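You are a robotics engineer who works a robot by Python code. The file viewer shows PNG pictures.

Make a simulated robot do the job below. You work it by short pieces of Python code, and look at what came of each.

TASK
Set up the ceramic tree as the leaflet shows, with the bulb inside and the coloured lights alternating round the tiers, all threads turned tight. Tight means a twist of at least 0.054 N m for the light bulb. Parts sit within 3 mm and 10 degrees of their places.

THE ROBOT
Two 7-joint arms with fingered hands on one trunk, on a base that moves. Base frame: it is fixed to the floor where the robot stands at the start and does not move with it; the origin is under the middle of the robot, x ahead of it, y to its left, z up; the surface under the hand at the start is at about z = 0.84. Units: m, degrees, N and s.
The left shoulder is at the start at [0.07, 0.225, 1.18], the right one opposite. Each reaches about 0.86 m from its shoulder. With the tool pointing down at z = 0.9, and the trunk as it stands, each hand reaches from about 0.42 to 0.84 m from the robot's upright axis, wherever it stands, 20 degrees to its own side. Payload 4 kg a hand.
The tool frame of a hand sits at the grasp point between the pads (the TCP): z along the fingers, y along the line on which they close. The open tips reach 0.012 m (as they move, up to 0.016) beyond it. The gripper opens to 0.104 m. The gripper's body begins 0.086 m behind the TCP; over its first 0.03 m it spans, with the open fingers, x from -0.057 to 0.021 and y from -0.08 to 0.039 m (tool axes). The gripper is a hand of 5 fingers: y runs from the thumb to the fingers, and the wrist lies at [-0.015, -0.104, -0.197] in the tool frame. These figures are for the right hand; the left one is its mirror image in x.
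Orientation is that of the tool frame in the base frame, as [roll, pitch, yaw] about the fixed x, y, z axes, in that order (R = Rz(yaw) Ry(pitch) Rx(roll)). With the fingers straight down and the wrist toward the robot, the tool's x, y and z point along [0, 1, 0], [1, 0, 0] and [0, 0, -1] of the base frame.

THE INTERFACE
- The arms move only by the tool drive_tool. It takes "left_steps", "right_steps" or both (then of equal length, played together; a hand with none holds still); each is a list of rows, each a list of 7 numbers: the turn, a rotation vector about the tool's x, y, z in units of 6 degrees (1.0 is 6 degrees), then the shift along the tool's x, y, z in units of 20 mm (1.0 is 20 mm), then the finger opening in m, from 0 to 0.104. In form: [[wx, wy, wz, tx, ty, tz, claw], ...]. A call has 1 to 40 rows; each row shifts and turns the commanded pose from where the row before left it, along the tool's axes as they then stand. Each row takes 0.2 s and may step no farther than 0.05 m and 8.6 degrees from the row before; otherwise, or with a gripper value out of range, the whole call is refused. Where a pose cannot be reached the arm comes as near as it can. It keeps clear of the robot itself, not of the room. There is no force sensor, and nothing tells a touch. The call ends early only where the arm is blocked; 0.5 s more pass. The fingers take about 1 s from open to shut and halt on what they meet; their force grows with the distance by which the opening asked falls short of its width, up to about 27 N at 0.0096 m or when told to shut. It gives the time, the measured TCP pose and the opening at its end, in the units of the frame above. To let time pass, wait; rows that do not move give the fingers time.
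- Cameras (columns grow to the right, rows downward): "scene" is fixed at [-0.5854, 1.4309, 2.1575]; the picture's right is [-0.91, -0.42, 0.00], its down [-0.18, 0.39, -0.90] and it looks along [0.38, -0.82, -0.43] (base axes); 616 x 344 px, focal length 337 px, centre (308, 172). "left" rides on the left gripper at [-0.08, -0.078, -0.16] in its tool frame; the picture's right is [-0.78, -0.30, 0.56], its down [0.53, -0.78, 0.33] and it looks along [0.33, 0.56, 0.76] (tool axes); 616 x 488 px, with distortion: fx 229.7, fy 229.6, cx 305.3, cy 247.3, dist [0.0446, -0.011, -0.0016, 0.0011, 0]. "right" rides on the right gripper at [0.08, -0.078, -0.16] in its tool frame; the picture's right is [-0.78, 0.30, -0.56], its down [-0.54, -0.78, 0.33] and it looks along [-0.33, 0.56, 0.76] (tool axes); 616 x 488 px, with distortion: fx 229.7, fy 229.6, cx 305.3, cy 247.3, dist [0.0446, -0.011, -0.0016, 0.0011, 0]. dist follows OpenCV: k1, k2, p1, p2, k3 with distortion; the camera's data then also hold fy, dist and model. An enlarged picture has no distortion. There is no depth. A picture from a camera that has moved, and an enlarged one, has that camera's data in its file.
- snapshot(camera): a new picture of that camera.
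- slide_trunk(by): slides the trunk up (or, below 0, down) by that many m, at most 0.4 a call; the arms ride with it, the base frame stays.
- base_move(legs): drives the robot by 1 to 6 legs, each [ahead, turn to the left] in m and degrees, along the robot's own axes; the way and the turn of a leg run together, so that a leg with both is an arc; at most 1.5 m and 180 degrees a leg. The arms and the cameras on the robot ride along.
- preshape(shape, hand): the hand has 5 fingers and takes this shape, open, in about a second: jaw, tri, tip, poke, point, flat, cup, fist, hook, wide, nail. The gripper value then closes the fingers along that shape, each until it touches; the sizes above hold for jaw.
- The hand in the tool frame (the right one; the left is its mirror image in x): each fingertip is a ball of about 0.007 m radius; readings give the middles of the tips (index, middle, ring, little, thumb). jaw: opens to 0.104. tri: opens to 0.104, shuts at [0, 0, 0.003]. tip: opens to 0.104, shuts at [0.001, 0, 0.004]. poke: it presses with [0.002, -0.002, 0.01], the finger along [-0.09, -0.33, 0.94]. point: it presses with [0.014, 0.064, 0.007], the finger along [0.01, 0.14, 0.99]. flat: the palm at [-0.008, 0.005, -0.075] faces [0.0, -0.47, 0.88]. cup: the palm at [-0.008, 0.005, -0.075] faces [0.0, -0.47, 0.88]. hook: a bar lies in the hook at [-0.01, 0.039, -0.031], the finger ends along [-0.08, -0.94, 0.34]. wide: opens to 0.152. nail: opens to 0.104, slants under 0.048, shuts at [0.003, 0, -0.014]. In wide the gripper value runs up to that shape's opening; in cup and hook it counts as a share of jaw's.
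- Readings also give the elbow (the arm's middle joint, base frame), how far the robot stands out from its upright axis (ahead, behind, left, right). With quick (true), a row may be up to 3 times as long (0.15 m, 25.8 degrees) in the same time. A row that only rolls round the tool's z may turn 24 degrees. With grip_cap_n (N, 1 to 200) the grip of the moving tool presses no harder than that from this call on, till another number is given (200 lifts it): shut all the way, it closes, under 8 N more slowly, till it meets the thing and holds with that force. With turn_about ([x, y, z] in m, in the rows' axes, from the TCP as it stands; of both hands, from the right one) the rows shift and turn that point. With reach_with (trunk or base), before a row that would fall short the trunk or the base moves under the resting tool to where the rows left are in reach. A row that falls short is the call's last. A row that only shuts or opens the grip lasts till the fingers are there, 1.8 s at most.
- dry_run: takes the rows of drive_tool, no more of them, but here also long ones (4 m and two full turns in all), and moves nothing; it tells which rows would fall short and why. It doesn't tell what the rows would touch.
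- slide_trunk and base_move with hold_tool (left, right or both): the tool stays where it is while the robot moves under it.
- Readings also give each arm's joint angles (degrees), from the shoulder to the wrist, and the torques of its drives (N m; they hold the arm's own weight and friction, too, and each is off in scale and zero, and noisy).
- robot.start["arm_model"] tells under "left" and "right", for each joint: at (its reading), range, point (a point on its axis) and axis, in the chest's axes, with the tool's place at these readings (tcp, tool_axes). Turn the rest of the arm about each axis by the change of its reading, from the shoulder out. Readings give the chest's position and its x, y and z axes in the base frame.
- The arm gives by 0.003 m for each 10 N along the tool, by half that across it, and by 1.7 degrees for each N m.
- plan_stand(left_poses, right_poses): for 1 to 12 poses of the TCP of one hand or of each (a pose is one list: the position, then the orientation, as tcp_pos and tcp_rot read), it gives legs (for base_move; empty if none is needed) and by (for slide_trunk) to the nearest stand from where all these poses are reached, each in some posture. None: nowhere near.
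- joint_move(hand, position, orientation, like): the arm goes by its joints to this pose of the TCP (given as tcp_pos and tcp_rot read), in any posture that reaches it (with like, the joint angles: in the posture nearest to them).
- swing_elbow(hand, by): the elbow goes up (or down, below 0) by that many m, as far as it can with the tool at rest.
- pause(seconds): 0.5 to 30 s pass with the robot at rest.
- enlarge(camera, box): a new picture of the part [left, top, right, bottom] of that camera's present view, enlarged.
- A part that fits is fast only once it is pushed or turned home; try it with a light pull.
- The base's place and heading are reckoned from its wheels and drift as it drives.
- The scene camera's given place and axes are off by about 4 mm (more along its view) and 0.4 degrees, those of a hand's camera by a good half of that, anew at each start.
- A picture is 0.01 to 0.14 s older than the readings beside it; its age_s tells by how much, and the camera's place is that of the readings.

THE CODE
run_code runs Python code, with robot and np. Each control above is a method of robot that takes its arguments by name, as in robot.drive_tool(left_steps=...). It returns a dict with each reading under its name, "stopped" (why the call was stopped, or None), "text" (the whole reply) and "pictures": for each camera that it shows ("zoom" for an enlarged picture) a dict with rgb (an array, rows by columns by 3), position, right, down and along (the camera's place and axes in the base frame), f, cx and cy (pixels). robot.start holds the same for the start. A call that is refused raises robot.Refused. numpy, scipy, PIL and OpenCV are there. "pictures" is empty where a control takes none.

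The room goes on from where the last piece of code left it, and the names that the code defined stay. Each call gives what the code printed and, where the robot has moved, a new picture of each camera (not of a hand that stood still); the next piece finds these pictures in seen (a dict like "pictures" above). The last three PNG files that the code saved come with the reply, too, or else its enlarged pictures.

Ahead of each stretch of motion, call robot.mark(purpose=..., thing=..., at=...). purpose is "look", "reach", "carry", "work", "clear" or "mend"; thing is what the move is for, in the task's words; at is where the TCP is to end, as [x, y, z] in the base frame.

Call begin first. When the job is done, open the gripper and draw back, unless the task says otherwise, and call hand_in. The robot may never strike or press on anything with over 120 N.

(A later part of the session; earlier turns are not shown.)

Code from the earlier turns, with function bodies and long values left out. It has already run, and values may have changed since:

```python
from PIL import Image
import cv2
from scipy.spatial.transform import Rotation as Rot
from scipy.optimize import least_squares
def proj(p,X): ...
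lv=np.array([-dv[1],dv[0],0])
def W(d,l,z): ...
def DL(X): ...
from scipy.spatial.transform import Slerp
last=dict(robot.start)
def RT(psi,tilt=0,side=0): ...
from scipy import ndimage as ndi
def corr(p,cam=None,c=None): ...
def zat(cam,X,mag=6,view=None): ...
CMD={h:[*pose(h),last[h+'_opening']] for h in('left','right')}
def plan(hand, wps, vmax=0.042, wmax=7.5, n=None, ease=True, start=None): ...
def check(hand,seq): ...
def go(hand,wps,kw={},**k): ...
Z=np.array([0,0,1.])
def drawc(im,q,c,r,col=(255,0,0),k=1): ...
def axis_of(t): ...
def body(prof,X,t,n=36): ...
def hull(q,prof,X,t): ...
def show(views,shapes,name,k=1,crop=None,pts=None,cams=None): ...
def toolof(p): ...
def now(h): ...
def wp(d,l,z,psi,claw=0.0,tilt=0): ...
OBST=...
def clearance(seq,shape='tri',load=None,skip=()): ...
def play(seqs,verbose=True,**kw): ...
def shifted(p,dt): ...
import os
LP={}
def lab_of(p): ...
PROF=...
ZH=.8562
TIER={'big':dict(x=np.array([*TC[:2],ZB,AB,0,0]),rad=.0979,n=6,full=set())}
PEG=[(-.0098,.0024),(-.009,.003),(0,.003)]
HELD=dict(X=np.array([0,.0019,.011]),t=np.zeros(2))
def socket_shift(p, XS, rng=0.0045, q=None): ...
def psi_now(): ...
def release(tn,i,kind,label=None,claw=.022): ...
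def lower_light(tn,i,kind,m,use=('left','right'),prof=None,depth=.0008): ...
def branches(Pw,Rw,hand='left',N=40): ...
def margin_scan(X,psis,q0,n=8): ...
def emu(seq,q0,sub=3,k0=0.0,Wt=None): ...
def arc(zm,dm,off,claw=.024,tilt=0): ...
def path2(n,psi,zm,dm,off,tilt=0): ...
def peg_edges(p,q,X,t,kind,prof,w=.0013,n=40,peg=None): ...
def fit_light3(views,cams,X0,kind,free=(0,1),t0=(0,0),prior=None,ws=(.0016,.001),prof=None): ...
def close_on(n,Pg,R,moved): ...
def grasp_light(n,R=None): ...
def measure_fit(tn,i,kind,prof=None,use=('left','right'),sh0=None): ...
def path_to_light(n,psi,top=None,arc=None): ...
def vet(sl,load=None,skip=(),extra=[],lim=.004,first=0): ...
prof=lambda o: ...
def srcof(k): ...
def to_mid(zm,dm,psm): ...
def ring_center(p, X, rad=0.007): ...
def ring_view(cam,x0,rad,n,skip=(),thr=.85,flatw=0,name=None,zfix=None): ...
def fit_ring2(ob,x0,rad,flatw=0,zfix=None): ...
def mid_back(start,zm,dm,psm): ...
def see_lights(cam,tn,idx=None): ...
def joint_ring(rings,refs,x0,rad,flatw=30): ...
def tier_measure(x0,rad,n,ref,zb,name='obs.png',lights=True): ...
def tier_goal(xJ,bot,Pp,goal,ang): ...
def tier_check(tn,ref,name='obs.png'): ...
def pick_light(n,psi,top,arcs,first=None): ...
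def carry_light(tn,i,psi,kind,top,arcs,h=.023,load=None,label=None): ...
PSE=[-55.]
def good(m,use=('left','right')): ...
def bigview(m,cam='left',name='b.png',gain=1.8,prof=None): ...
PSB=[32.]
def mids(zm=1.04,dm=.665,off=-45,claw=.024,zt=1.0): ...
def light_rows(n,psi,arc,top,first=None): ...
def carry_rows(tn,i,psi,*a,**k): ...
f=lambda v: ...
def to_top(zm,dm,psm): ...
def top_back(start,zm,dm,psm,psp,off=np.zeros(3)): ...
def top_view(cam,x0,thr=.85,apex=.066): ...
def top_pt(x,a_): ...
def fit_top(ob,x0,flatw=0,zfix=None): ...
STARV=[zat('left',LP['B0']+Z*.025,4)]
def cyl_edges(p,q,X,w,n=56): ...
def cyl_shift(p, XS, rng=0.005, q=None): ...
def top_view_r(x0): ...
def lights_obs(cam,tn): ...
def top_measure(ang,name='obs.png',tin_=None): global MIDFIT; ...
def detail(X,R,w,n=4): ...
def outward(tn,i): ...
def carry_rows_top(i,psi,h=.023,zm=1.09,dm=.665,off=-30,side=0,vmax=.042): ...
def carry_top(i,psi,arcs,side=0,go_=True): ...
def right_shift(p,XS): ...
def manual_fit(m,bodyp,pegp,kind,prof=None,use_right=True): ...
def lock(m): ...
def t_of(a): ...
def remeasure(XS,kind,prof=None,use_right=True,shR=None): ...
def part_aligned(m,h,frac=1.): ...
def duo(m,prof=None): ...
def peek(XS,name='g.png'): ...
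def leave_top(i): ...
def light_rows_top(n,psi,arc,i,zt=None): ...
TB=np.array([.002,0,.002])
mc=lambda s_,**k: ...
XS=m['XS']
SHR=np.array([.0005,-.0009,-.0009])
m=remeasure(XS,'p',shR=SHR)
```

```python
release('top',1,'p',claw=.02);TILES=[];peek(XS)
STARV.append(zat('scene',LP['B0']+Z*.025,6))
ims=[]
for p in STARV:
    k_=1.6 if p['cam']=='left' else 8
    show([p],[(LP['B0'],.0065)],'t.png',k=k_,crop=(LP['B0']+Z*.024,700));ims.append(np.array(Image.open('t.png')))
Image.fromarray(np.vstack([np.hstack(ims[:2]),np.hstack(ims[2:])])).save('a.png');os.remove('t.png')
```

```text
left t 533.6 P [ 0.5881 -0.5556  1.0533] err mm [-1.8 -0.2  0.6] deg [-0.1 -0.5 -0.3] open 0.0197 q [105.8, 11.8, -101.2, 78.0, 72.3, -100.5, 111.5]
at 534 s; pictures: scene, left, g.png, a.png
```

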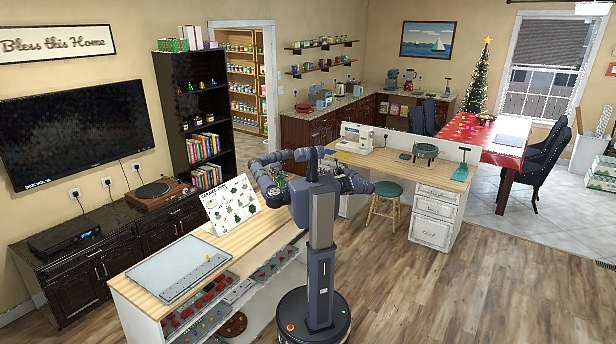

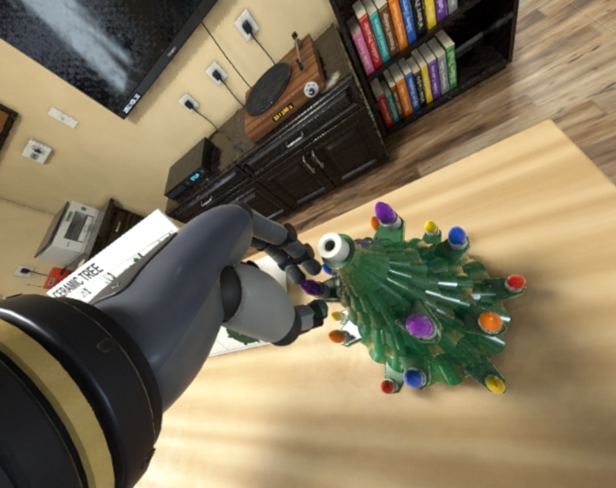

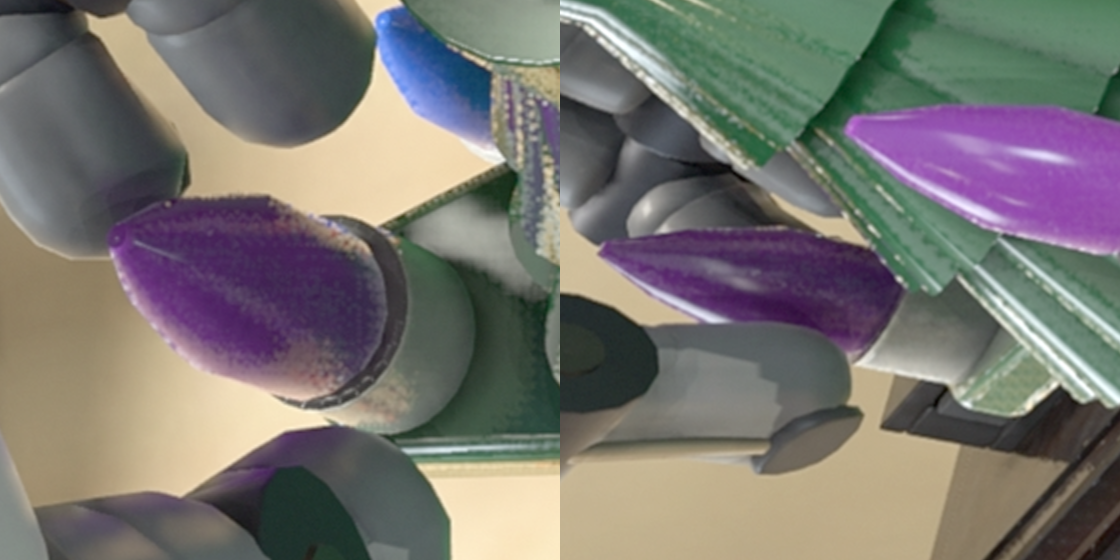

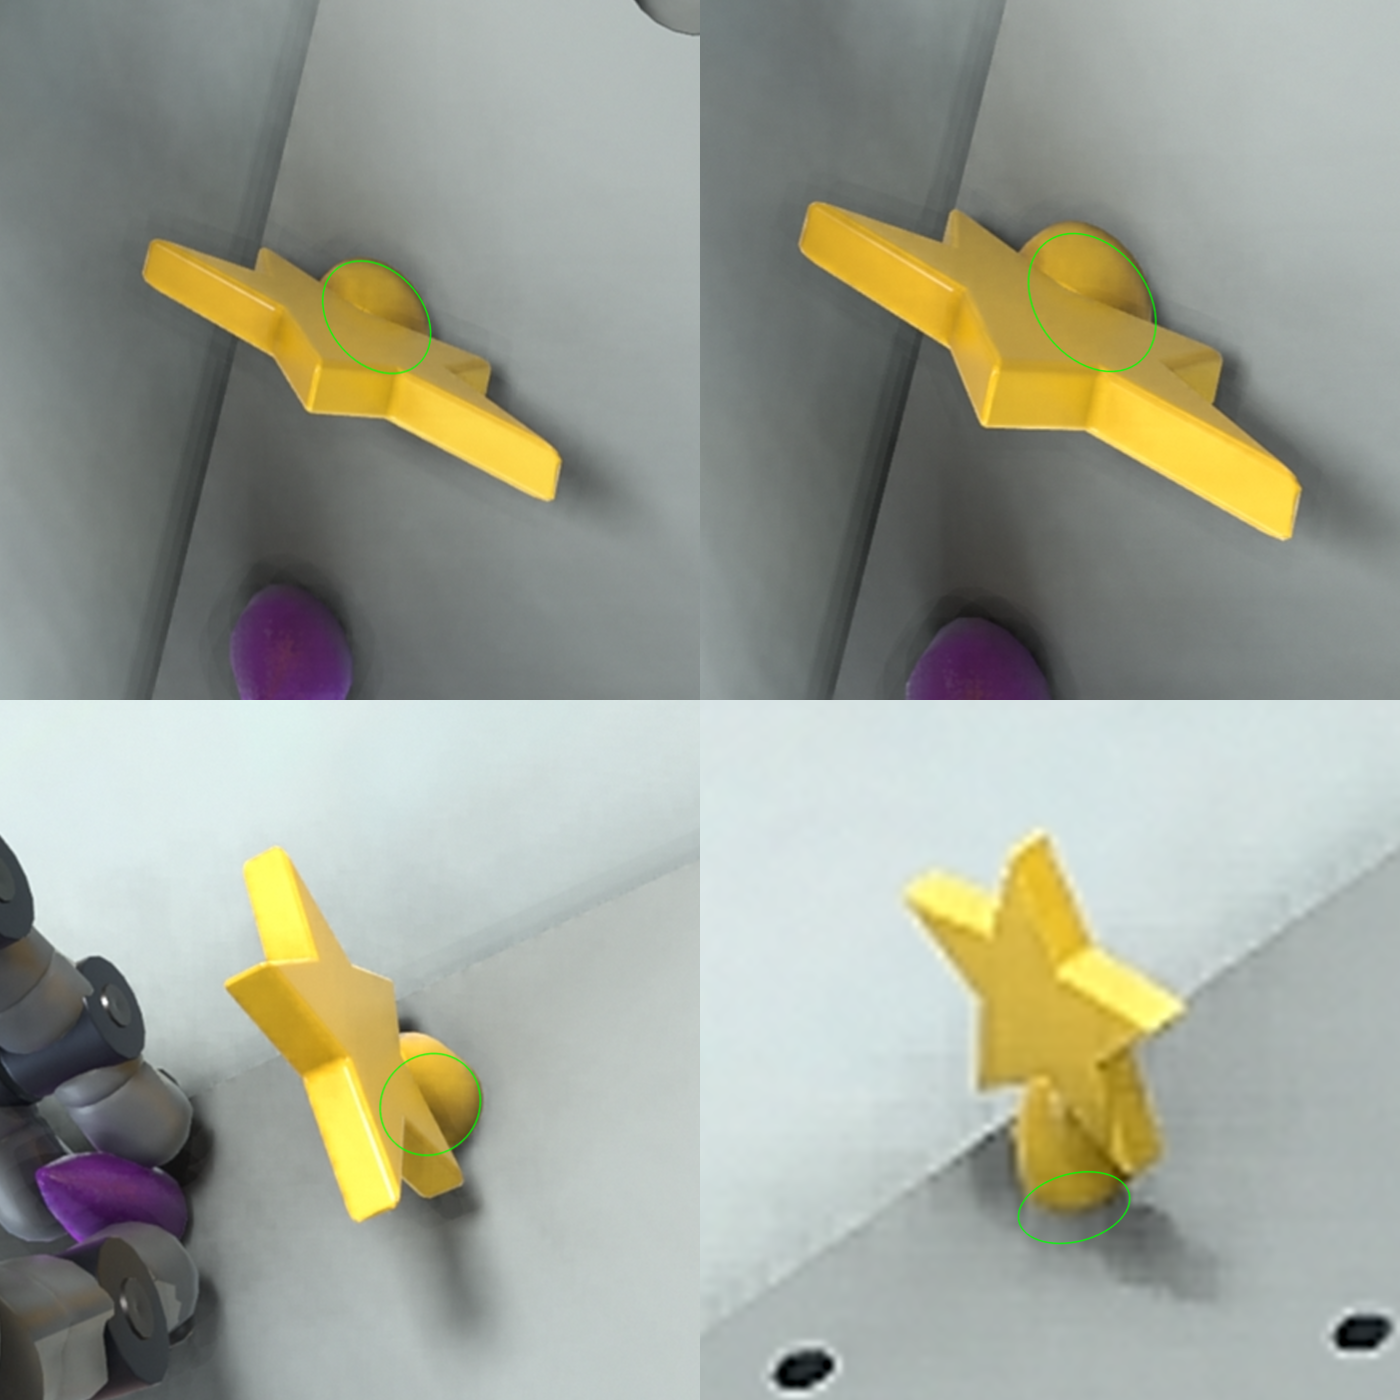

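```python
def star_local(sp):
    h,Ro,Ri,T=sp;out={}
    for k in range(10):
        a=np.radians(90-36*k);r=Ro if k%2==0 else Ri   # k=0 top, 2 = +u arm, 4 = +u leg, 6 = -u leg, 8 = -u arm
        for s_ in(-1,1): out[k,s_]=np.array([r*np.cos(a),s_*T/2,h+r*np.sin(a)])
    return out
def star_R(yaw,t=(0,0)):
    ax=axis_of(np.array(t,float));return Rot.from_rotvec(np.cross(Z,ax)).as_matrix()@Rot.from_euler('z',yaw,degrees=True).as_matrix()
pts=[{(2,-1):(153,240),(2,1):(143,275),(0,-1):(318,365),(0,1):(308,411),(8,-1):(561,457),(8,1):(552,499),(1,-1):(283,310),(1,1):(275,355),(9,-1):(400,370),(9,1):(389,417),(4,-1):(262,248),(6,-1):(490,362)},
     {(2,-1):(113,202),(2,1):(99,246),(0,-1):(298,364),(0,1):(286,427),(8,-1):(601,487),(8,1):(588,539),(1,-1):(263,290),(1,1):(251,343),(9,-1):(405,373),(9,1):(387,430),(4,-1):(256,209),(6,-1):(522,356)},
     {(2,-1):(281,148),(2,1):(245,164),(0,-1):(264,263),(0,1):(226,286),(8,-1):(399,503),(8,1):(357,521),(1,-1):(317,260),(9,-1):(347,360),(9,1):(305,374),(4,-1):(392,281),(6,-1):(463,485),(6,1):(425,498)}]
SO=[]
for p,d_ in zip(STARV,pts):
    c=(proj(corr(p),LP['B0']+Z*.024)+.5)*1.6;SO.append({k:((np.array(v)-349.5+c)+.5)/1.6-.5 for k,v in d_.items()})
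def f(v):
    L=star_local(v[3:7]);Rs=star_R(v[2],v[7:9]);X=np.r_[v[:2],ZH];r=[v[7:9]/.05]
    for j,(p,o) in enumerate(zip(STARV,SO)):
        sh=v[9+3*j:12+3*j];q=shifted(p,sh);r.append(sh/.0008);r+=[proj(q,X+Rs@L[k])-uv for k,uv in o.items()]
    return np.concatenate(r)
s=least_squares(f,np.r_[LP['B0'][:2],-9.5,.027,.022,.01,.005,0,0,np.zeros(9)],x_scale=np.r_[1e-3,1e-3,1,[1e-3]*4,.02,.02,[1e-3]*9],loss='soft_l1');print(s.x.round(4),np.degrees(s.x[7:9]),np.abs(s.fun).max(),LP['B0'])
SP=s.x[3:7];XS0=np.r_[s.x[:2],ZH];YAW0=s.x[2];T0=s.x[7:9]
def draw_star(p,q,X,Rs,k,crop,extra=[],gain=1.):
    im=cv2.resize(np.clip(255*(p['rgb']/255.)**(1/gain),0,255).astype(np.uint8),None,fx=k,fy=k,interpolation=cv2.INTER_CUBIC);L=star_local(SP);ip=lambda U:np.round(((U+.5)*k-.5)*16).astype(np.int32)
    for s_ in(-1,1): cv2.polylines(im,[ip(proj(q,np.array([X+Rs@L[j,s_] for j in range(10)])))],True,(255,0,255),1,cv2.LINE_AA,4)
    t=t_of(Rs[:,2])
    for pf in (FOOT,PEG): cv2.polylines(im,[ip(hull(q,pf,X,t))],True,(0,0,255),1,cv2.LINE_AA,4)
    for c_,r_ in extra: drawc(im,q,c_,r_,(0,255,0),k)
    c=(proj(q,crop[0])+.5)*k;return cv2.getRectSubPix(im,(crop[1],crop[1]),(float(c[0]),float(c[1])))
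FOOT=[a for a in PROF if a[0]<=.018]
Image.fromarray(np.hstack([draw_star(p,shifted(p,s.x[9+3*j:12+3*j]),XS0,star_R(YAW0,T0),1.2,(XS0+Z*.024,480)) for j,p in enumerate(STARV[:3])])).save('a.png')
```

```text
[ 0.5807  0.2623 -9.1053  0.0237  0.0236  0.0108  0.0049 -0.     -0.003   0.0004 -0.0002 -0.0002  0.0001  0.0006 -0.     -0.0006 -0.0003  0.0002] [-0.0006 -0.1739] 2.9387416171092013 [0.5799 0.2623 0.8562]
at 534 s; pictures: a.png
```

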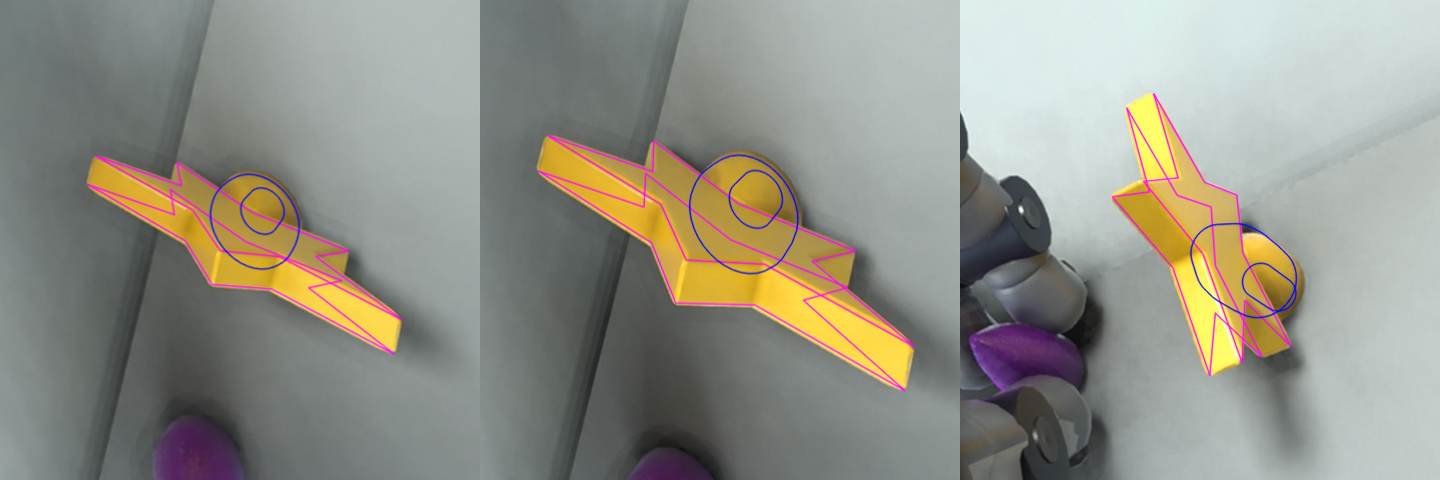

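```python
FOOT=[(0,.0066),(.003,.0069),(.008,.0066),(.012,.0056),(.016,.003)]
def star_sil(q,X,Rs,peg=True):
    # 3-D model points (star frame) on the outline, with their image normals
    L=star_local(SP);segs=[(L[j,s_],L[(j+1)%10,s_]) for s_ in(-1,1) for j in range(10)]+[(L[j,-1],L[j,1]) for j in range(0,10,2)]
    P=[];Tn=[]
    for a,b in segs:
        n=max(2,int(np.linalg.norm(b-a)/.0022))
        for u in (np.arange(n)+.5)/n: P.append(a+(b-a)*u);Tn.append((b-a)/np.linalg.norm(b-a))
    P=np.array(P);Tn=np.array(Tn);uv=proj(q,X+P@Rs.T);tv=proj(q,X+(P+Tn*1e-4)@Rs.T)-uv;tv/=np.linalg.norm(tv,axis=1)[:,None]+1e-12;N=np.c_[tv[:,1],-tv[:,0]]
    hs=[]
    for pf in ([FOOT,PEG] if peg else [FOOT]):
        B=body(pf,np.zeros(3),np.zeros(2),72);U=proj(q,X+B@Rs.T);ix=cv2.convexHull(U.astype(np.float32),returnPoints=False)[:,0];hs.append(U[ix])
        B,U=B[ix],U[ix];Bn,Un=np.roll(B,-1,0),np.roll(U,-1,0);acc=0
        for b0,b1,u0,u1 in zip(B,Bn,U,Un):
            ln=np.linalg.norm(u1-u0);t_=(u1-u0)/(ln+1e-9);acc+=ln;k=int(acc/5)
            for u in (np.arange(k)+.5)/max(k,1): P=np.vstack([P,b0+(b1-b0)*u]);uv=np.vstack([uv,u0+(u1-u0)*u]);N=np.vstack([N,[t_[1],-t_[0]]])
            if k: acc=0
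    o=uv.min(0)-12;sz=((uv.max(0)+12-o)*4).astype(int);M=np.zeros(sz[::-1],np.uint8);ip=lambda U:np.round((U-o)*4).astype(np.int32)
    for s_ in(-1,1): cv2.fillPoly(M,[ip(proj(q,np.array([X+Rs@L[j,s_] for j in range(10)])))],1)
    for j in range(10): cv2.fillPoly(M,[ip(proj(q,np.array([X+Rs@L[a] for a in((j,-1),(j,1),((j+1)%10,1),((j+1)%10,-1))])))],1)
    for H in hs: cv2.fillPoly(M,[ip(H)],1)
    at=lambda U:M[ip(U)[:,1],ip(U)[:,0]];a,b=at(uv+N*1.),at(uv-N*1.);k=a!=b;N=N*np.where(a,-1,1)[:,None];k&=at(uv+N*5)==0
    return P[k],uv[k],N[k]
def star_edges(p,q,X,Rs,w,peg):
    P,uv,N=star_sil(q,X,Rs,peg);sc=p['f']/((X-q['position'])@q['along']);lab=lab_of(p);ts=np.arange(-w*sc,w*sc+.01,.25);out=[]
    at=lambda z:np.array([ndi.map_coordinates(lab[...,c],[[z[1]],[z[0]]],order=1,mode='nearest')[0] for c in range(3)])
    isy=lambda v:np.hypot(v[1],v[2])>max(14,.52*v[0]) and 62<np.degrees(np.arctan2(v[2],v[1]))<105
    for P_,a,nn in zip(P,uv,N):
        xy=a+ts[:,None]*nn
        if xy.min()<4 or xy[:,0].max()>lab.shape[1]-5 or xy[:,1].max()>lab.shape[0]-5: continue
        V=np.array([ndi.map_coordinates(lab[...,c],xy.T[::-1],order=1) for c in range(3)]);g=np.linalg.norm(np.gradient(V,axis=1)*np.array([.4,1,1])[:,None],axis=0)*4;i=np.argmax(g)
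        if 0<i<len(g)-1 and g[i]>2 and isy(at(xy[i]-nn*.0008*sc)) and not isy(at(xy[i]+nn*.0008*sc)): out.append((P_,xy[i],nn))
    return out
def fit_star(views,cams,y0,prior,ws=(.003,.0016,.001,.001),peg=True):
    y=np.array(y0,float)
    for w in ws:
        E=[star_edges(p,q,y[:3],star_R(y[5],y[3:5]),w,peg) for p,q in zip(views,cams)]
        def f(v):
            Rs=star_R(v[5],v[3:5])
            return np.r_[np.concatenate([((proj(q,v[:3]+np.array([e[0] for e in E_])@Rs.T)-np.array([e[1] for e in E_]))*np.array([e[2] for e in E_])).sum(1) for q,E_ in zip(cams,E) if len(E_)>1]),(v-y0)/np.array(prior)]
        s=least_squares(f,y,x_scale=[1e-3,1e-3,1e-3,.03,.03,2],loss='cauchy');y=s.x
    return y,E,round(float((np.abs(s.fun[:-6])<1.3).mean()),2)
for p in STARV[:3]:
    y,E,g=fit_star([p],[corr(p)],np.r_[XS0+[.001,.001,0],0,0,YAW0],[.003,.003,.0003,.01,.01,3],peg=False);print(y[:3],np.degrees(y[3:5]).round(1),y[5].round(1),g,len(E[0]))
GS=np.array([0,.0003,.0298]);PSS=YAW0+9.5-90
def star_rows(arc):
    PSE[0]=psi_now();PSB[0]=PSS;P0,R0,_=CMD['left'];ps0=psi_now();X=XS0-TB;d,l,_=DL(X);zt=1.12
    Pt=P0+outward('top',1)*.02+lv*.012;Pt[2]=zt
    w=leave_top(1)+[(Pt,RT(ps0-4),.026)]+mids(claw=.028,zt=zt,**arc)+[wp(d+.012,l-.008,ZH+.125,PSS+4,.028),(X+Z*(.0298+.032),RT(PSS),.028)]
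    pre=[(P0+Z*.005,R0,.02)];return pre+plan('left',w,start=pre[-1])
for arc_ in (dict(zm=1.08,dm=.665,off=-35),dict(zm=1.08,dm=.665,off=-45)):
    sl=star_rows(arc_);dn=(sl[-1][0]-Z*.036,sl[-1][1],.024);o=emu(sl+[dn],np.array(last['left_joint angles']))
    print(len(sl),check('left',sl)[:40],'|',check('left',sl+[dn])[:40],o[-1][0].round(0),[mc(s_) for s_ in sl[:8]],{k:v[:2] for k,v in clearance(sl).items() if k in('leaf','star')})
```

```text
[0.5799 0.2617 0.8587] [0.4 0.6] -9.3 0.7 70
[0.5802 0.261  0.858 ] [0.4 0.6] -9.5 0.71 72
[0.5782 0.2614 0.8606] [1.9 0.3] -8.7 0.85 68
26 every row is in reach | every row is in reach [ 118.  140.  -99.   76.  101. -109. -110.] [0.001, 0.008, 0.033, 0.06, 0.08, 0.08, 0.08, 0.08] {'star': (0.012, 25)}
27 every row is in reach | every row is in reach [ 118.  140.  -99.   76.  102. -109. -110.] [0.001, 0.008, 0.032, 0.058, 0.077, 0.08, 0.08, 0.08] {'star': (0.012, 26)}
at 534 s; pictures: scene
```

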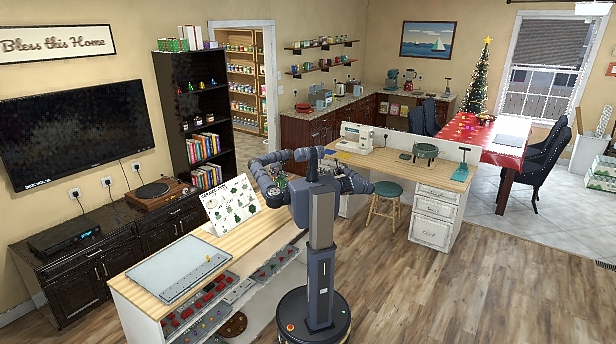

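```python
DEL=[0.]
def fit_star(views,cams,y0,prior,ws=(.003,.0016,.001,.001),peg=True):
    y=np.array(y0,float)
    for w in ws:
        E=[star_edges(p,q,y[:3],star_R(y[5],y[3:5]),w,peg) for p,q in zip(views,cams)];scs=[p['f']/((y[:3]-q['position'])@q['along']) for p,q in zip(views,cams)]
        def f(v):
            Rs=star_R(v[5],v[3:5])
            return np.r_[np.concatenate([((proj(q,v[:3]+np.array([e[0] for e in E_])@Rs.T)-np.array([e[1] for e in E_]))*np.array([e[2] for e in E_])).sum(1)+DEL[0]*sc*np.array([e[0][2]>-.0005 for e in E_]) for q,E_,sc in zip(cams,E,scs) if len(E_)>1]),(v-y0)/np.array(prior)]
        s=least_squares(f,y,x_scale=[1e-3,1e-3,1e-3,.03,.03,2],loss='cauchy');y=s.x
    return y,E,round(float((np.abs(s.fun[:-6])<1.3).mean()),2)
for dl in(.0002,.0003,.0004):
    DEL[0]=dl;print(dl,[(np.round((lambda r:r[0][:3]-XS0)(r_)*1e3,1),r_[2]) for r_ in[fit_star([p],[corr(p)],np.r_[XS0+[.001,.001,0],0,0,YAW0],[.003,.003,.001,.01,.01,3],peg=False) for p in STARV[:3]]])
DEL[0]=.0003
_lt=leave_top
def star_rows(arc):
    PSE[0]=psi_now();PSB[0]=PSS;P0,R0,_=CMD['left'];P0=P0+R0@np.array([-.0005,.002,0]);ps0=psi_now();X=XS0-TB;d,l,_=DL(X);zt=1.12;u=outward('top',1)
    Pt=P0+u*.02+lv*.012;Pt[2]=zt
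    w=[(P0+Z*.018,R0,.022),(P0+Z*.04+u*.005,R0,.024),(Pt,RT(ps0-4),.026)]+mids(claw=.028,zt=zt,**arc)+[wp(d+.012,l-.008,ZH+.125,PSS+4,.028),(X+Z*(.0298+.032),RT(PSS),.028)]
    pre=[(P0+Z*.005,R0,.02)];return pre+plan('left',w,start=pre[-1])
sl=star_rows(dict(zm=1.08,dm=.665,off=-35));print([mc(s_) for s_ in sl[:5]],vet(sl,extra=[(sl[-1][0]-Z*.036,sl[-1][1],.024)],lim=.002))
robot.mark(purpose='reach',thing='star',at=[float(v) for v in XS0+Z*.0298]);play({'left':sl})
def see_star(y0,prior=[.004,.004,.0004,.01,.01,3],peg=False,name='a.png'):
    p=zat('left',y0[:3]+Z*.022,4.5);q=corr(p);y,E,g=fit_star([p],[q],y0,prior,peg=peg);Pp,Rp=toolof(p);off=Rp.T@(y[:3]-Pp)
    print('star',y[:3],'lean',np.degrees(y[3:5]).round(1),'yaw',y[5].round(1),g,len(E[0]),'in tool',np.round(off*1e3,1),'tool yaw',round(psi_now()-9.5+90,1))
    Image.fromarray(draw_star(p,q,y[:3],star_R(y[5],y[3:5]),2,(y[:3]+Z*.024,800))).save(name);return y,off
yS,off=see_star(np.r_[XS0,0,0,YAW0])
```

```text
0.0002 [(array([-0.5, -0.1,  0.5]), 0.87), (array([-0.2, -0.8,  0.6]), 0.86), (array([0.3, 0.2, 0.4]), 0.83)]
0.0003 [(array([-0.4,  0.1, -0.1]), 0.96), (array([-0. , -0.6, -0.1]), 0.92), (array([ 0.7,  0.5, -0.4]), 0.85)]
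0.0004 [(array([-0.3,  0.4, -0.9]), 0.94), (array([ 0.1, -0.2, -1.1]), 0.92), (array([-0.7,  0.2,  0.6]), 0.76)]
[0.003, 0.011, 0.034, 0.06, 0.08] 0.003
left t 539.2 P [0.5827 0.2633 0.9181] err mm [4.  1.  2.1] deg [-0.  -0.1 -0.1] open 0.027 q [95.7, 137.0, -99.8, 77.0, 121.3, -98.2, -113.2]
star [0.5819 0.2611 0.8545] lean [0.4 0.2] yaw -8.9 0.98 65 in tool [-0.5  3.8 63.8] tool yaw -9.1
at 539 s; pictures: scene, left, a.png
```

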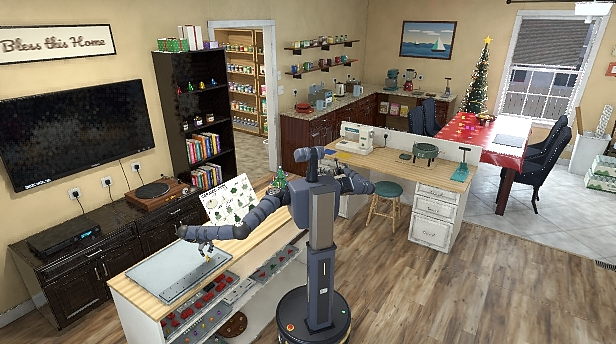

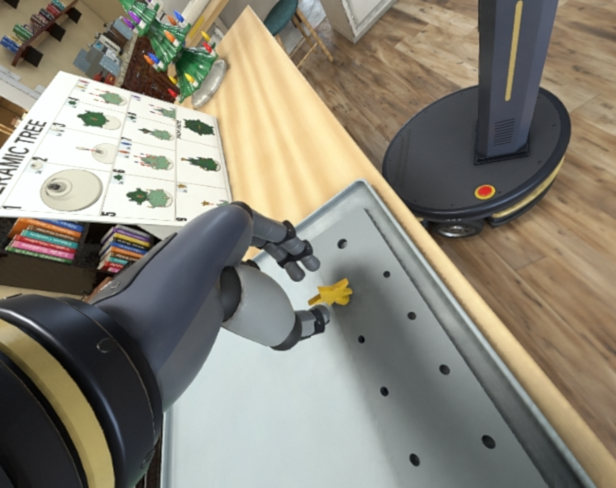

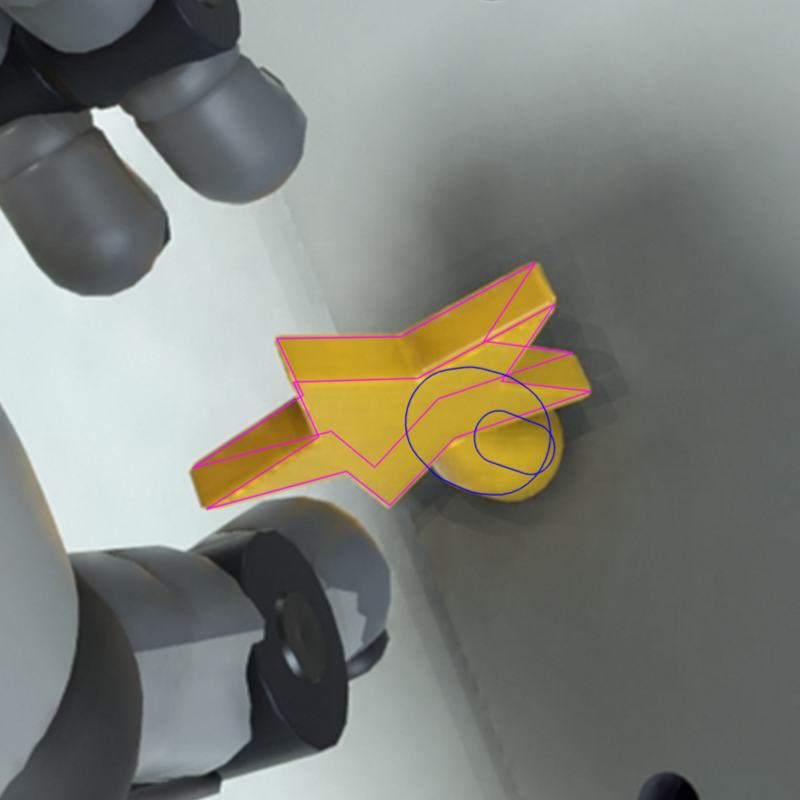

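```python
P0,R0,_=CMD['left'];Pg=P0+R0@np.array([off[0],off[1]-.0003-.0004,0])-Z*.0335
r=go('left',[(Pg+Z*.02,R0,.026),(Pg,R0,.02)],vmax=.012)
yS,off=see_star(np.r_[yS[:2],.8555,0,0,yS[5]]);print(r['left_fingertips'])
```

```text
left t 540.7 P [0.5811 0.2585 0.8858] err mm [ 3.4 -0.8  3.3] deg [-0.  -0.1 -0.1] open 0.0201 q [98.7, 137.1, -104.9, 77.0, 119.6, -95.1, -114.6]
star [0.5819 0.2614 0.8557] lean [ 1.7 -2.6] yaw -9.7 0.73 56 in tool [-0.4 -2.1 31.7] tool yaw -9.1
[[-0.0078, 0.016, 0.0035], [0.0086, 0.0168, 0.003], [0.0251, -0.0076, -0.0566], [0.0377, -0.0075, -0.0629], [-0.0004, -0.0146, 0.0018]]
at 541 s; pictures: scene, left, a.png
```

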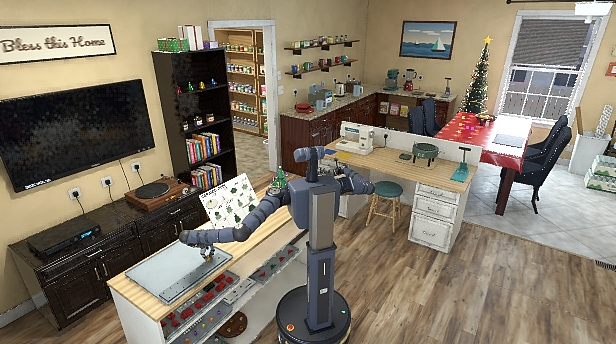

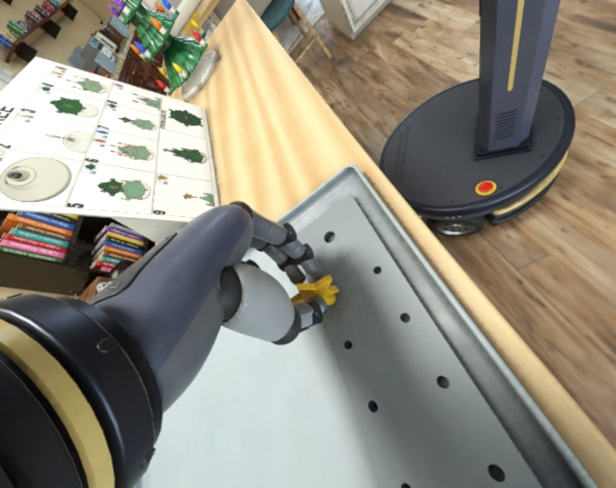

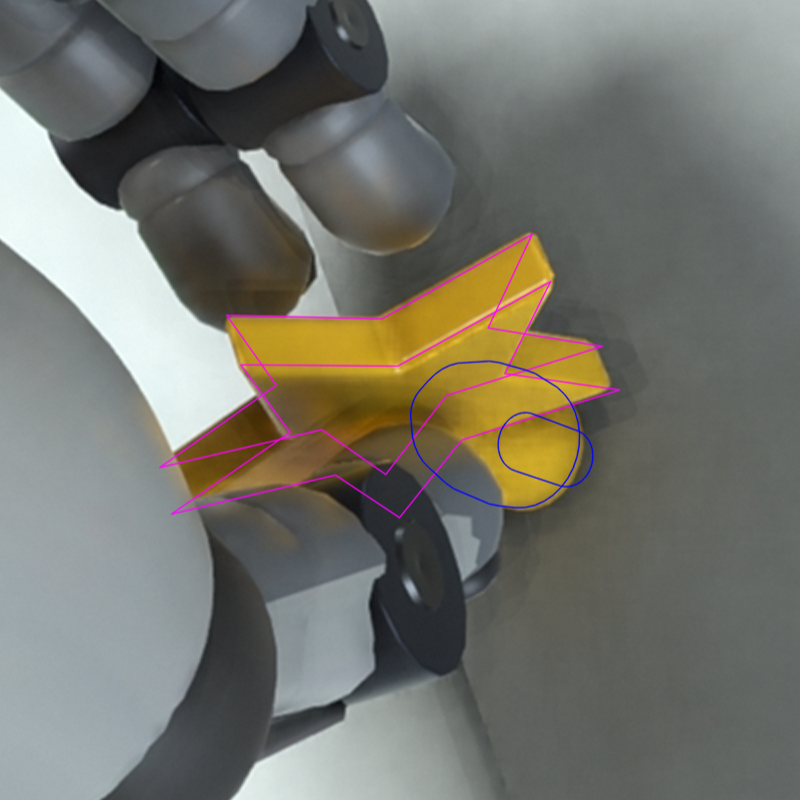

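```python
_se=star_edges
def star_edges(p,q,X,Rs,w,peg):
    return [e for e in _se(p,q,X,Rs,w,peg) if abs(abs(e[0][1])-SP[3]/2)<1e-6 or e[0][2]<-.002 or np.hypot(e[0][0],e[0][2]-SP[0])>SP[1]-1e-4]
FOOT=[(0,.0078),(.003,.008),(.007,.0075),(.011,.006),(.015,.003)]
yS,off=see_star(np.r_[XS0[:2],.8555,0,0,YAW0],prior=[.004,.004,.0004,.003,.003,1])
```

```text
star [0.5831 0.2599 0.8558] lean [ 0.2 -0.5] yaw -12.4 0.91 56 in tool [ 1.  -0.9 31.8] tool yaw -9.1
at 541 s; pictures: a.png
```

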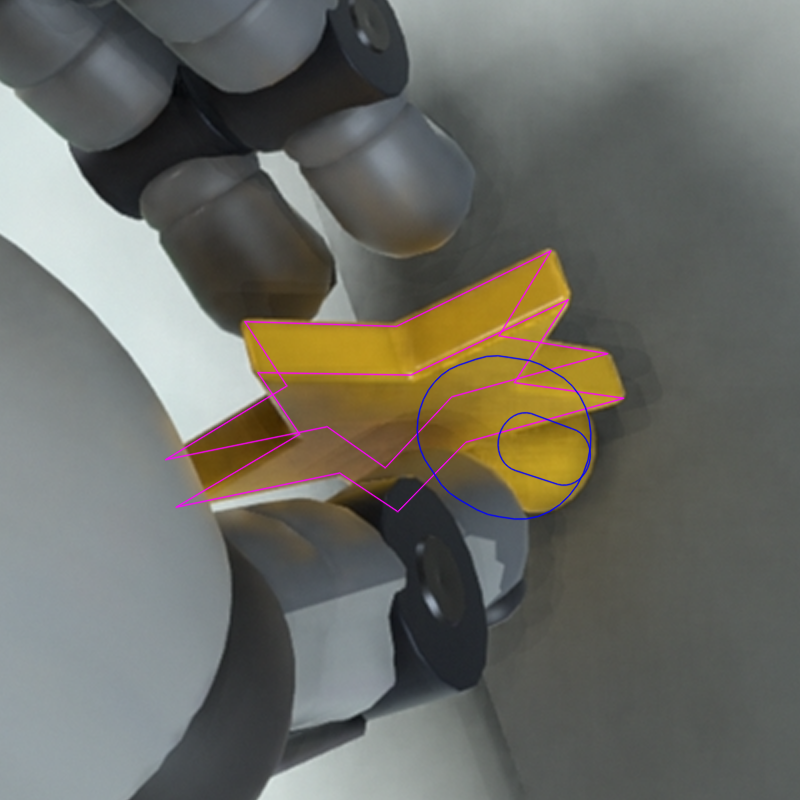

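```python
P0,R0,_=CMD['left'];Pg=P0+R0@np.array([.0007,-.0005,0])-Z*.0017
r=play({'left':[(Pg,R0,.016),(Pg,R0,0.0)]},grip_cap_n=8);print(r['left_fingertips'])
yS,off=see_star(np.r_[yS[:3],0,0,YAW0],prior=[.003,.003,.0004,.03,.03,3])
```

```text
left t 542.4 P [0.5825 0.2592 0.8841] err mm [ 4.  -0.5  3.3] deg [-0.  -0.1 -0.1] open 0.0025 q [98.9, 137.1, -105.2, 76.9, 119.5, -94.9, -114.7]
[[-0.0087, 0.0081, 0.0042], [0.0083, 0.0068, 0.004], [0.0256, -0.007, -0.0555], [0.0371, -0.0077, -0.0617], [0.0, -0.0096, 0.0029]]
star [0.5817 0.2596 0.856 ] lean [ 0.4 -4.9] yaw -6.8 0.85 48 in tool [ 0.9 -0.9 28.7] tool yaw -9.1
at 542 s; pictures: scene, left, a.png
```

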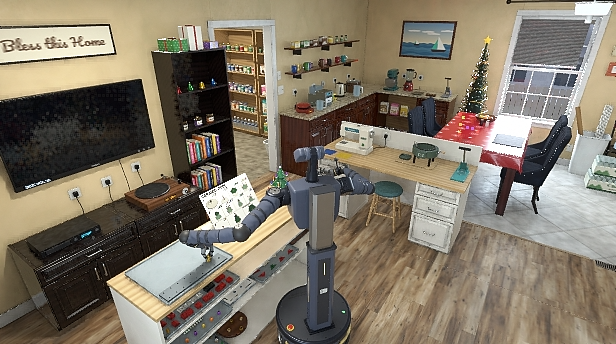

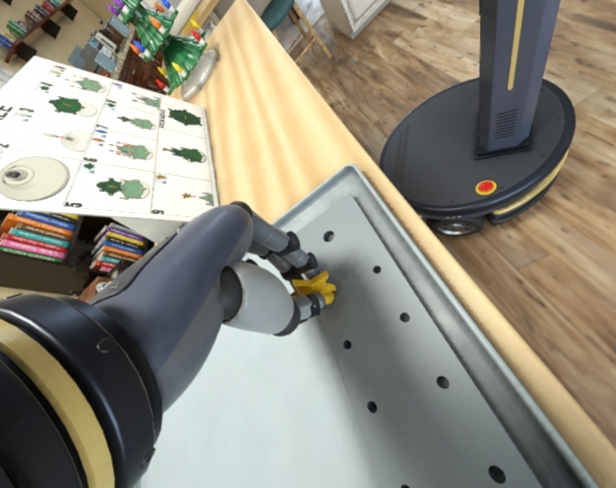

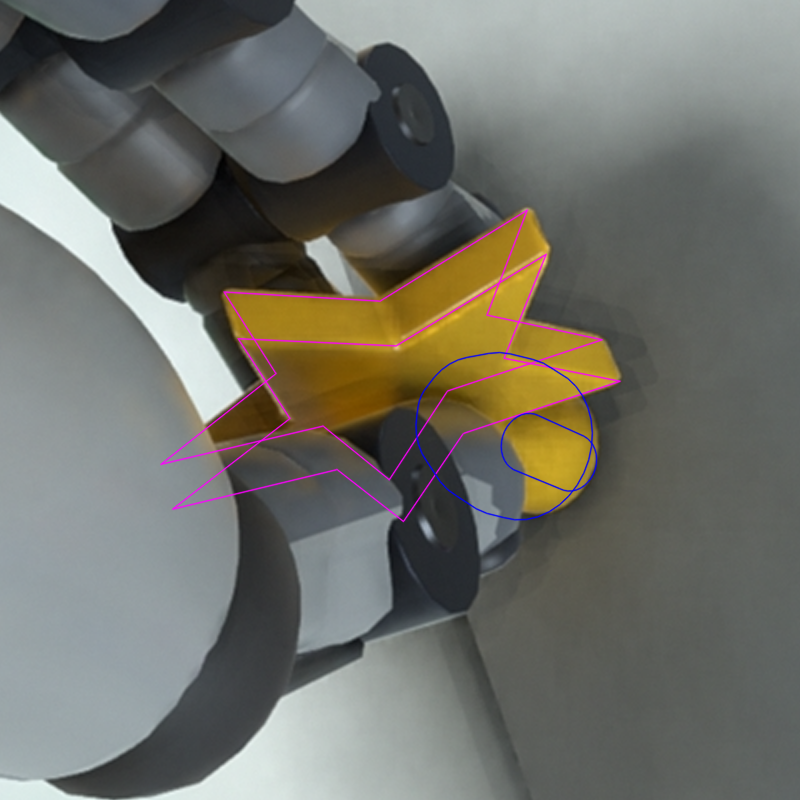

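```python
OBST.pop('star');XA=top_pt(TIER['top']['x'],None)+Z*.001;print(XA)
robot.mark(purpose='carry',thing='star',at=[float(v) for v in XA+Z*.029])
P0,R0,_=CMD['left'];ax=axis_of(yS[3:5]*.6);offS=off.copy()
r=play({'left':[(P0+ax*h,R0,0.0) for h in(.003,.008,.015,.024,.03)]});print(r['left_fingertips'])
Pp,Rp=now('left');yS,off=see_star(np.r_[Pp+Rp@offS,yS[3:]],prior=[.002,.002,.0006,.05,.05,3],peg=True)
```

```text
[ 0.5841 -0.6048  1.105 ]
left t 543.9 P [0.5805 0.2578 0.9135] err mm [ 1.9 -0.4  2.7] deg [-0.  -0.1 -0.1] open 0.0036 q [96.2, 137.7, -100.5, 78.6, 120.9, -97.3, -112.5]
[[-0.0087, 0.0081, 0.0042], [0.0083, 0.0068, 0.004], [0.0255, -0.0037, -0.0655], [0.0366, -0.0059, -0.0708], [-0.0003, -0.0092, 0.0018]]
star [0.5817 0.2604 0.8855] lean [ 2.6 -8.4] yaw -3.4 0.78 51 in tool [ 0.4 -0.4 28.5] tool yaw -9.1
at 544 s; pictures: scene, left, a.png
```

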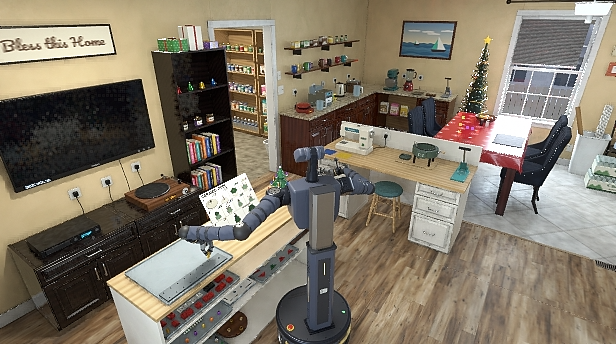

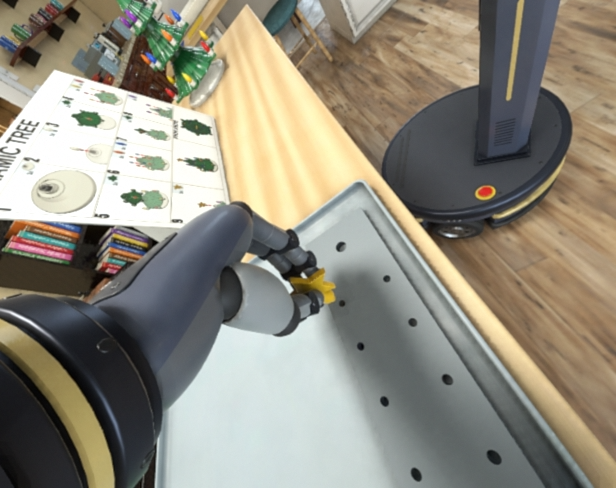

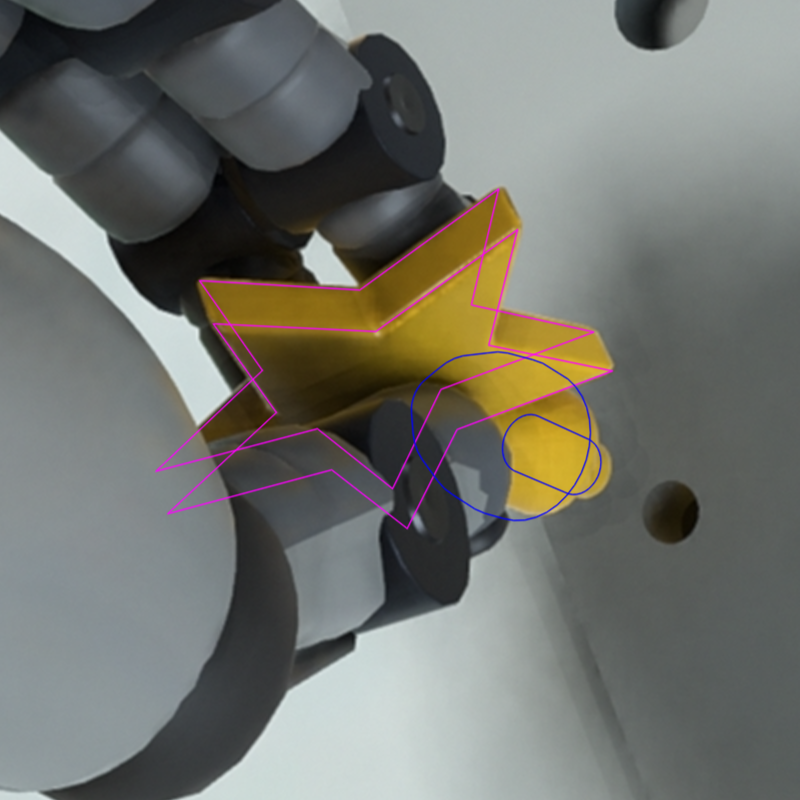

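```python
Pp,Rp=now('left');Rts=Rp.T@star_R(-6,yS[3:5]*.9);offS=off.copy();YAWT=79.0
Re=star_R(YAWT)@Rts.T;Pe=XA+Z*.03-Re@offS-np.array([0,-.002,0]);d,l,_=DL(Pe);pse=np.degrees(np.arctan2(Re[1,1],Re[0,1]))+9.5;print(pse,Pe)
STAR_LOAD=(.006,np.array([[0,0,.036,.006],[0,0,.025,.009],[.018,0,0,.007],[-.018,0,0,.007],[.012,0,.021,.006],[-.012,0,.021,.006]]))
P0,R0,_=CMD['left'];d0,l0,z0=DL(P0);mix=lambda psi,u:Slerp([0,1],Rot.from_matrix([RT(psi),RT(psi)@RT(pse).T@Re]))(u).as_matrix()
sl=plan('left',[wp(d0+.015,l0-.01,z0+.06,PSS+3),wp(.635,.19,1.075,-62),wp(.66,-.03,1.13,-35),(W(.665,-.27,1.18),mix(-18,.5),0.0),(Pe+Z*.025+lv*.01,Re,0.0),(Pe,Re,0.0)],vmax=.038,wmax=6)
print(len(sl),vet(sl,load=STAR_LOAD,extra=[(Pe-Z*.032,Re,0.)],lim=.008),clearance(sl,load=STAR_LOAD))
r=play({'left':sl});print(r['left_fingertips'])
def star_measure(y0,prior=[.003,.003,.003,.06,.06,5],name='g.png'):
    Xc=(y0[:3]+XA)/2+Z*.018;pl=zat('left',Xc,4.5);pr=zat('right',Xc,5)
    shl,scl=socket_shift(zat('left',XA),XA,rng=.003);shr,scr=cyl_shift(zat('right',XA),XA,rng=.003)
    Q=[shifted(pl,shl),shifted(pr,shr)];y,E,g=fit_star([pl,pr],Q,np.r_[y0[:3]+shl,y0[3:]],prior)
    tip=y[:3]-axis_of(y[3:5])*PLS[0];print(f'L{np.round(shl*1e3,1)}/{scl} R{np.round(shr*1e3,1)}/{scr} lean',np.degrees(y[3:5]).round(1),'yaw',y[5].round(1),g,[len(e) for e in E],'tip to mouth',np.round((XA-tip)*1e3,1))
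    Image.fromarray(np.hstack([draw_star(p,q,y[:3],star_R(y[5],y[3:5]),k_,(Xc-Z*.006,760),extra=[(XA,.007),(XA-Z*.001,.003)],gain=1.3) for p,q,k_ in zip((pl,pr),Q,(2,2))])).save(name)
    return dict(y=y,tip=tip,err=XA-tip,P=now('left')[0]+shl,sh={'left':shl,'right':shr},V=(pl,pr),Q=Q,Xc=Xc)
PLS=[.0098];Pp,Rp=now('left');ms=star_measure(np.r_[Pp+Rp@offS,0,0,YAWT])
```

```text
-4.863292446173887 [ 0.5806 -0.6042  1.1633]
28 0.017 {'base': (0.017, 27, 26), 'top0': (0.074, 27, 26), 'top2': (0.073, 27, 26), 'top1': (0.072, 27, 26)}
left t 550.5 P [ 0.5798 -0.6053  1.164 ] err mm [-0.8 -1.1  0.7] deg [ 0.1 -0.4 -0. ] open 0.0036 q [111.4, 4.7, -92.7, 66.7, 65.2, -100.9, 84.9]
[[-0.0077, 0.0095, 0.0047], [0.0083, 0.0068, 0.004], [0.0255, -0.0037, -0.0655], [0.0366, -0.0059, -0.0708], [0.0, -0.0089, 0.0035]]
Traceback (most recent call last):
  File "code246", line 15, in <module>
    PLS=[.0098];Pp,Rp=now('left');ms=star_measure(np.r_[Pp+Rp@offS,0,0,YAWT])
                                     ~~~~~~~~~~~~^^^^^^^^^^^^^^^^^^^^^^^^^^^^
  File "code246", line 11, in star_measure
    Q=[shifted(pl,shl),shifted(pr,shr)];y,E,g=fit_star([pl,pr],Q,np.r_[y0[:3]+shl,y0[3:]],prior)
                       ~~~~~~~^^^^^^^^
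  File "code81", line 3, in shifted
    q=corr(p);q['position']=q['position']+dt;return q
  File "code15", line 6, in corr
    c=CAL[cam or p['cam']] if c is None else c
                 ~^^^^^^^
TypeError: 'NoneType' object is not subscriptable
at 551 s; pictures: scene, left, 3095_zoom.png, 3098_zoom.png, 3100_zoom.png
```

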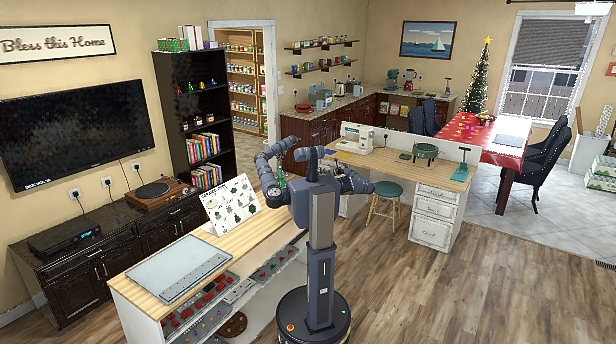

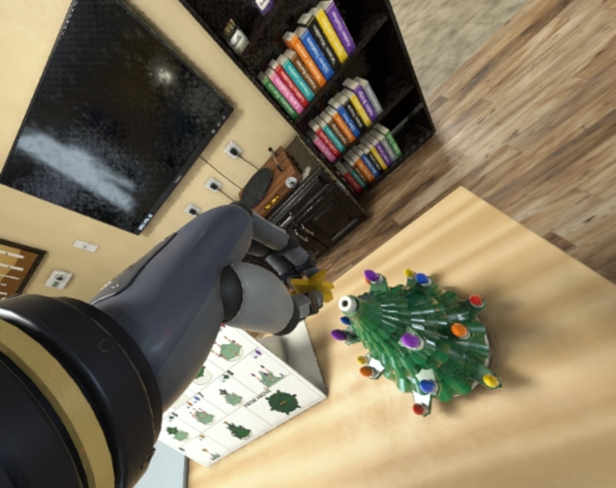

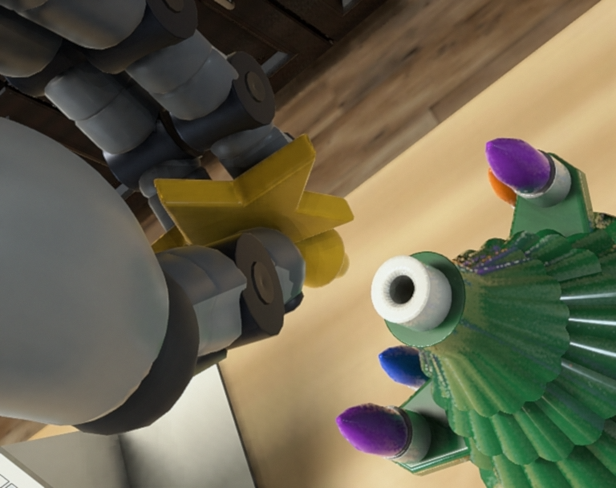

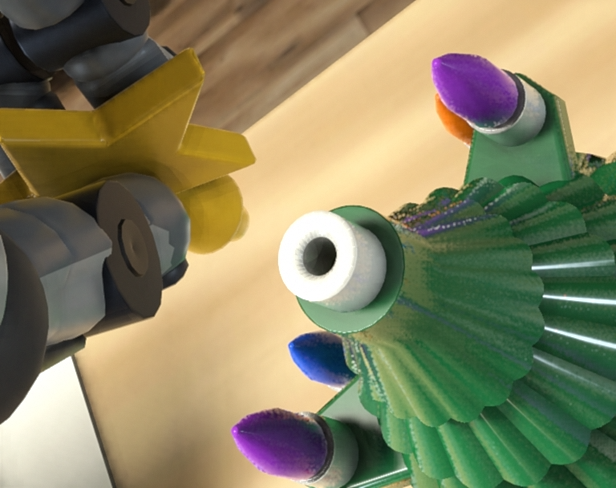

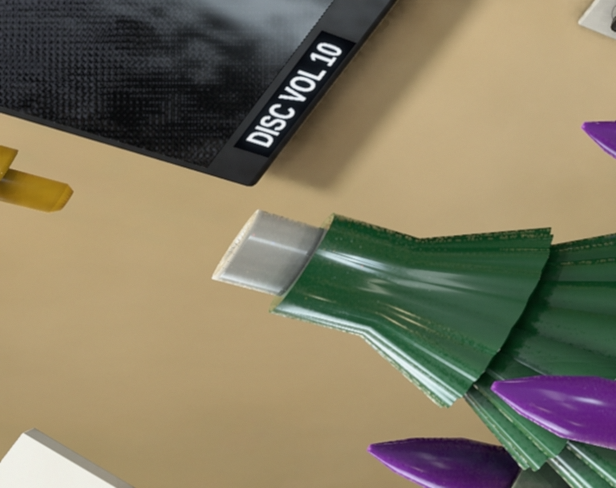

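```python
def star_measure(y0,prior=[.003,.003,.003,.06,.06,5],name='g.png'):
    Xc=(y0[:3]+XA)/2+Z*.018;pl=zat('left',Xc,4.5);pr=zat('right',XA+Z*.005,6)
    shl,scl=socket_shift(zat('left',XA),XA,rng=.003);shr,scr=cyl_shift(pr,XA,rng=.003)
    Q=[shifted(pl,shl),shifted(pr,shr)];y,E,g=fit_star([pl,pr],Q,np.r_[y0[:3]+shl,y0[3:]],prior)
    tip=y[:3]-axis_of(y[3:5])*PLS[0];print(f'L{np.round(shl*1e3,1)}/{scl} R{np.round(shr*1e3,1)}/{scr} lean',np.degrees(y[3:5]).round(1),'yaw',y[5].round(1),g,[len(e) for e in E],'tip to mouth',np.round((XA-tip)*1e3,1))
    Image.fromarray(np.hstack([draw_star(p,q,y[:3],star_R(y[5],y[3:5]),2,(c_,760),extra=[(XA,.007),(XA-Z*.001,.003)],gain=1.3) for p,q,c_ in zip((pl,pr),Q,(Xc-Z*.006,XA+Z*.008))])).save(name)
    return dict(y=y,tip=tip,err=XA-tip,P=now('left')[0]+shl,sh={'left':shl,'right':shr},V=(pl,pr),Q=Q,Xc=Xc,E=E)
ms=star_measure(np.r_[Pp+Rp@offS,0,0,YAWT])
```

```text
L[ 1.8 -0.7  0.8]/1.63 R[-0.1  0.3  1.2]/0.45 lean [-4.5 -1.7] yaw 80.4 0.86 [45, 29] tip to mouth [ -1.   -1.2 -24.2]
at 551 s; pictures: g.png
```

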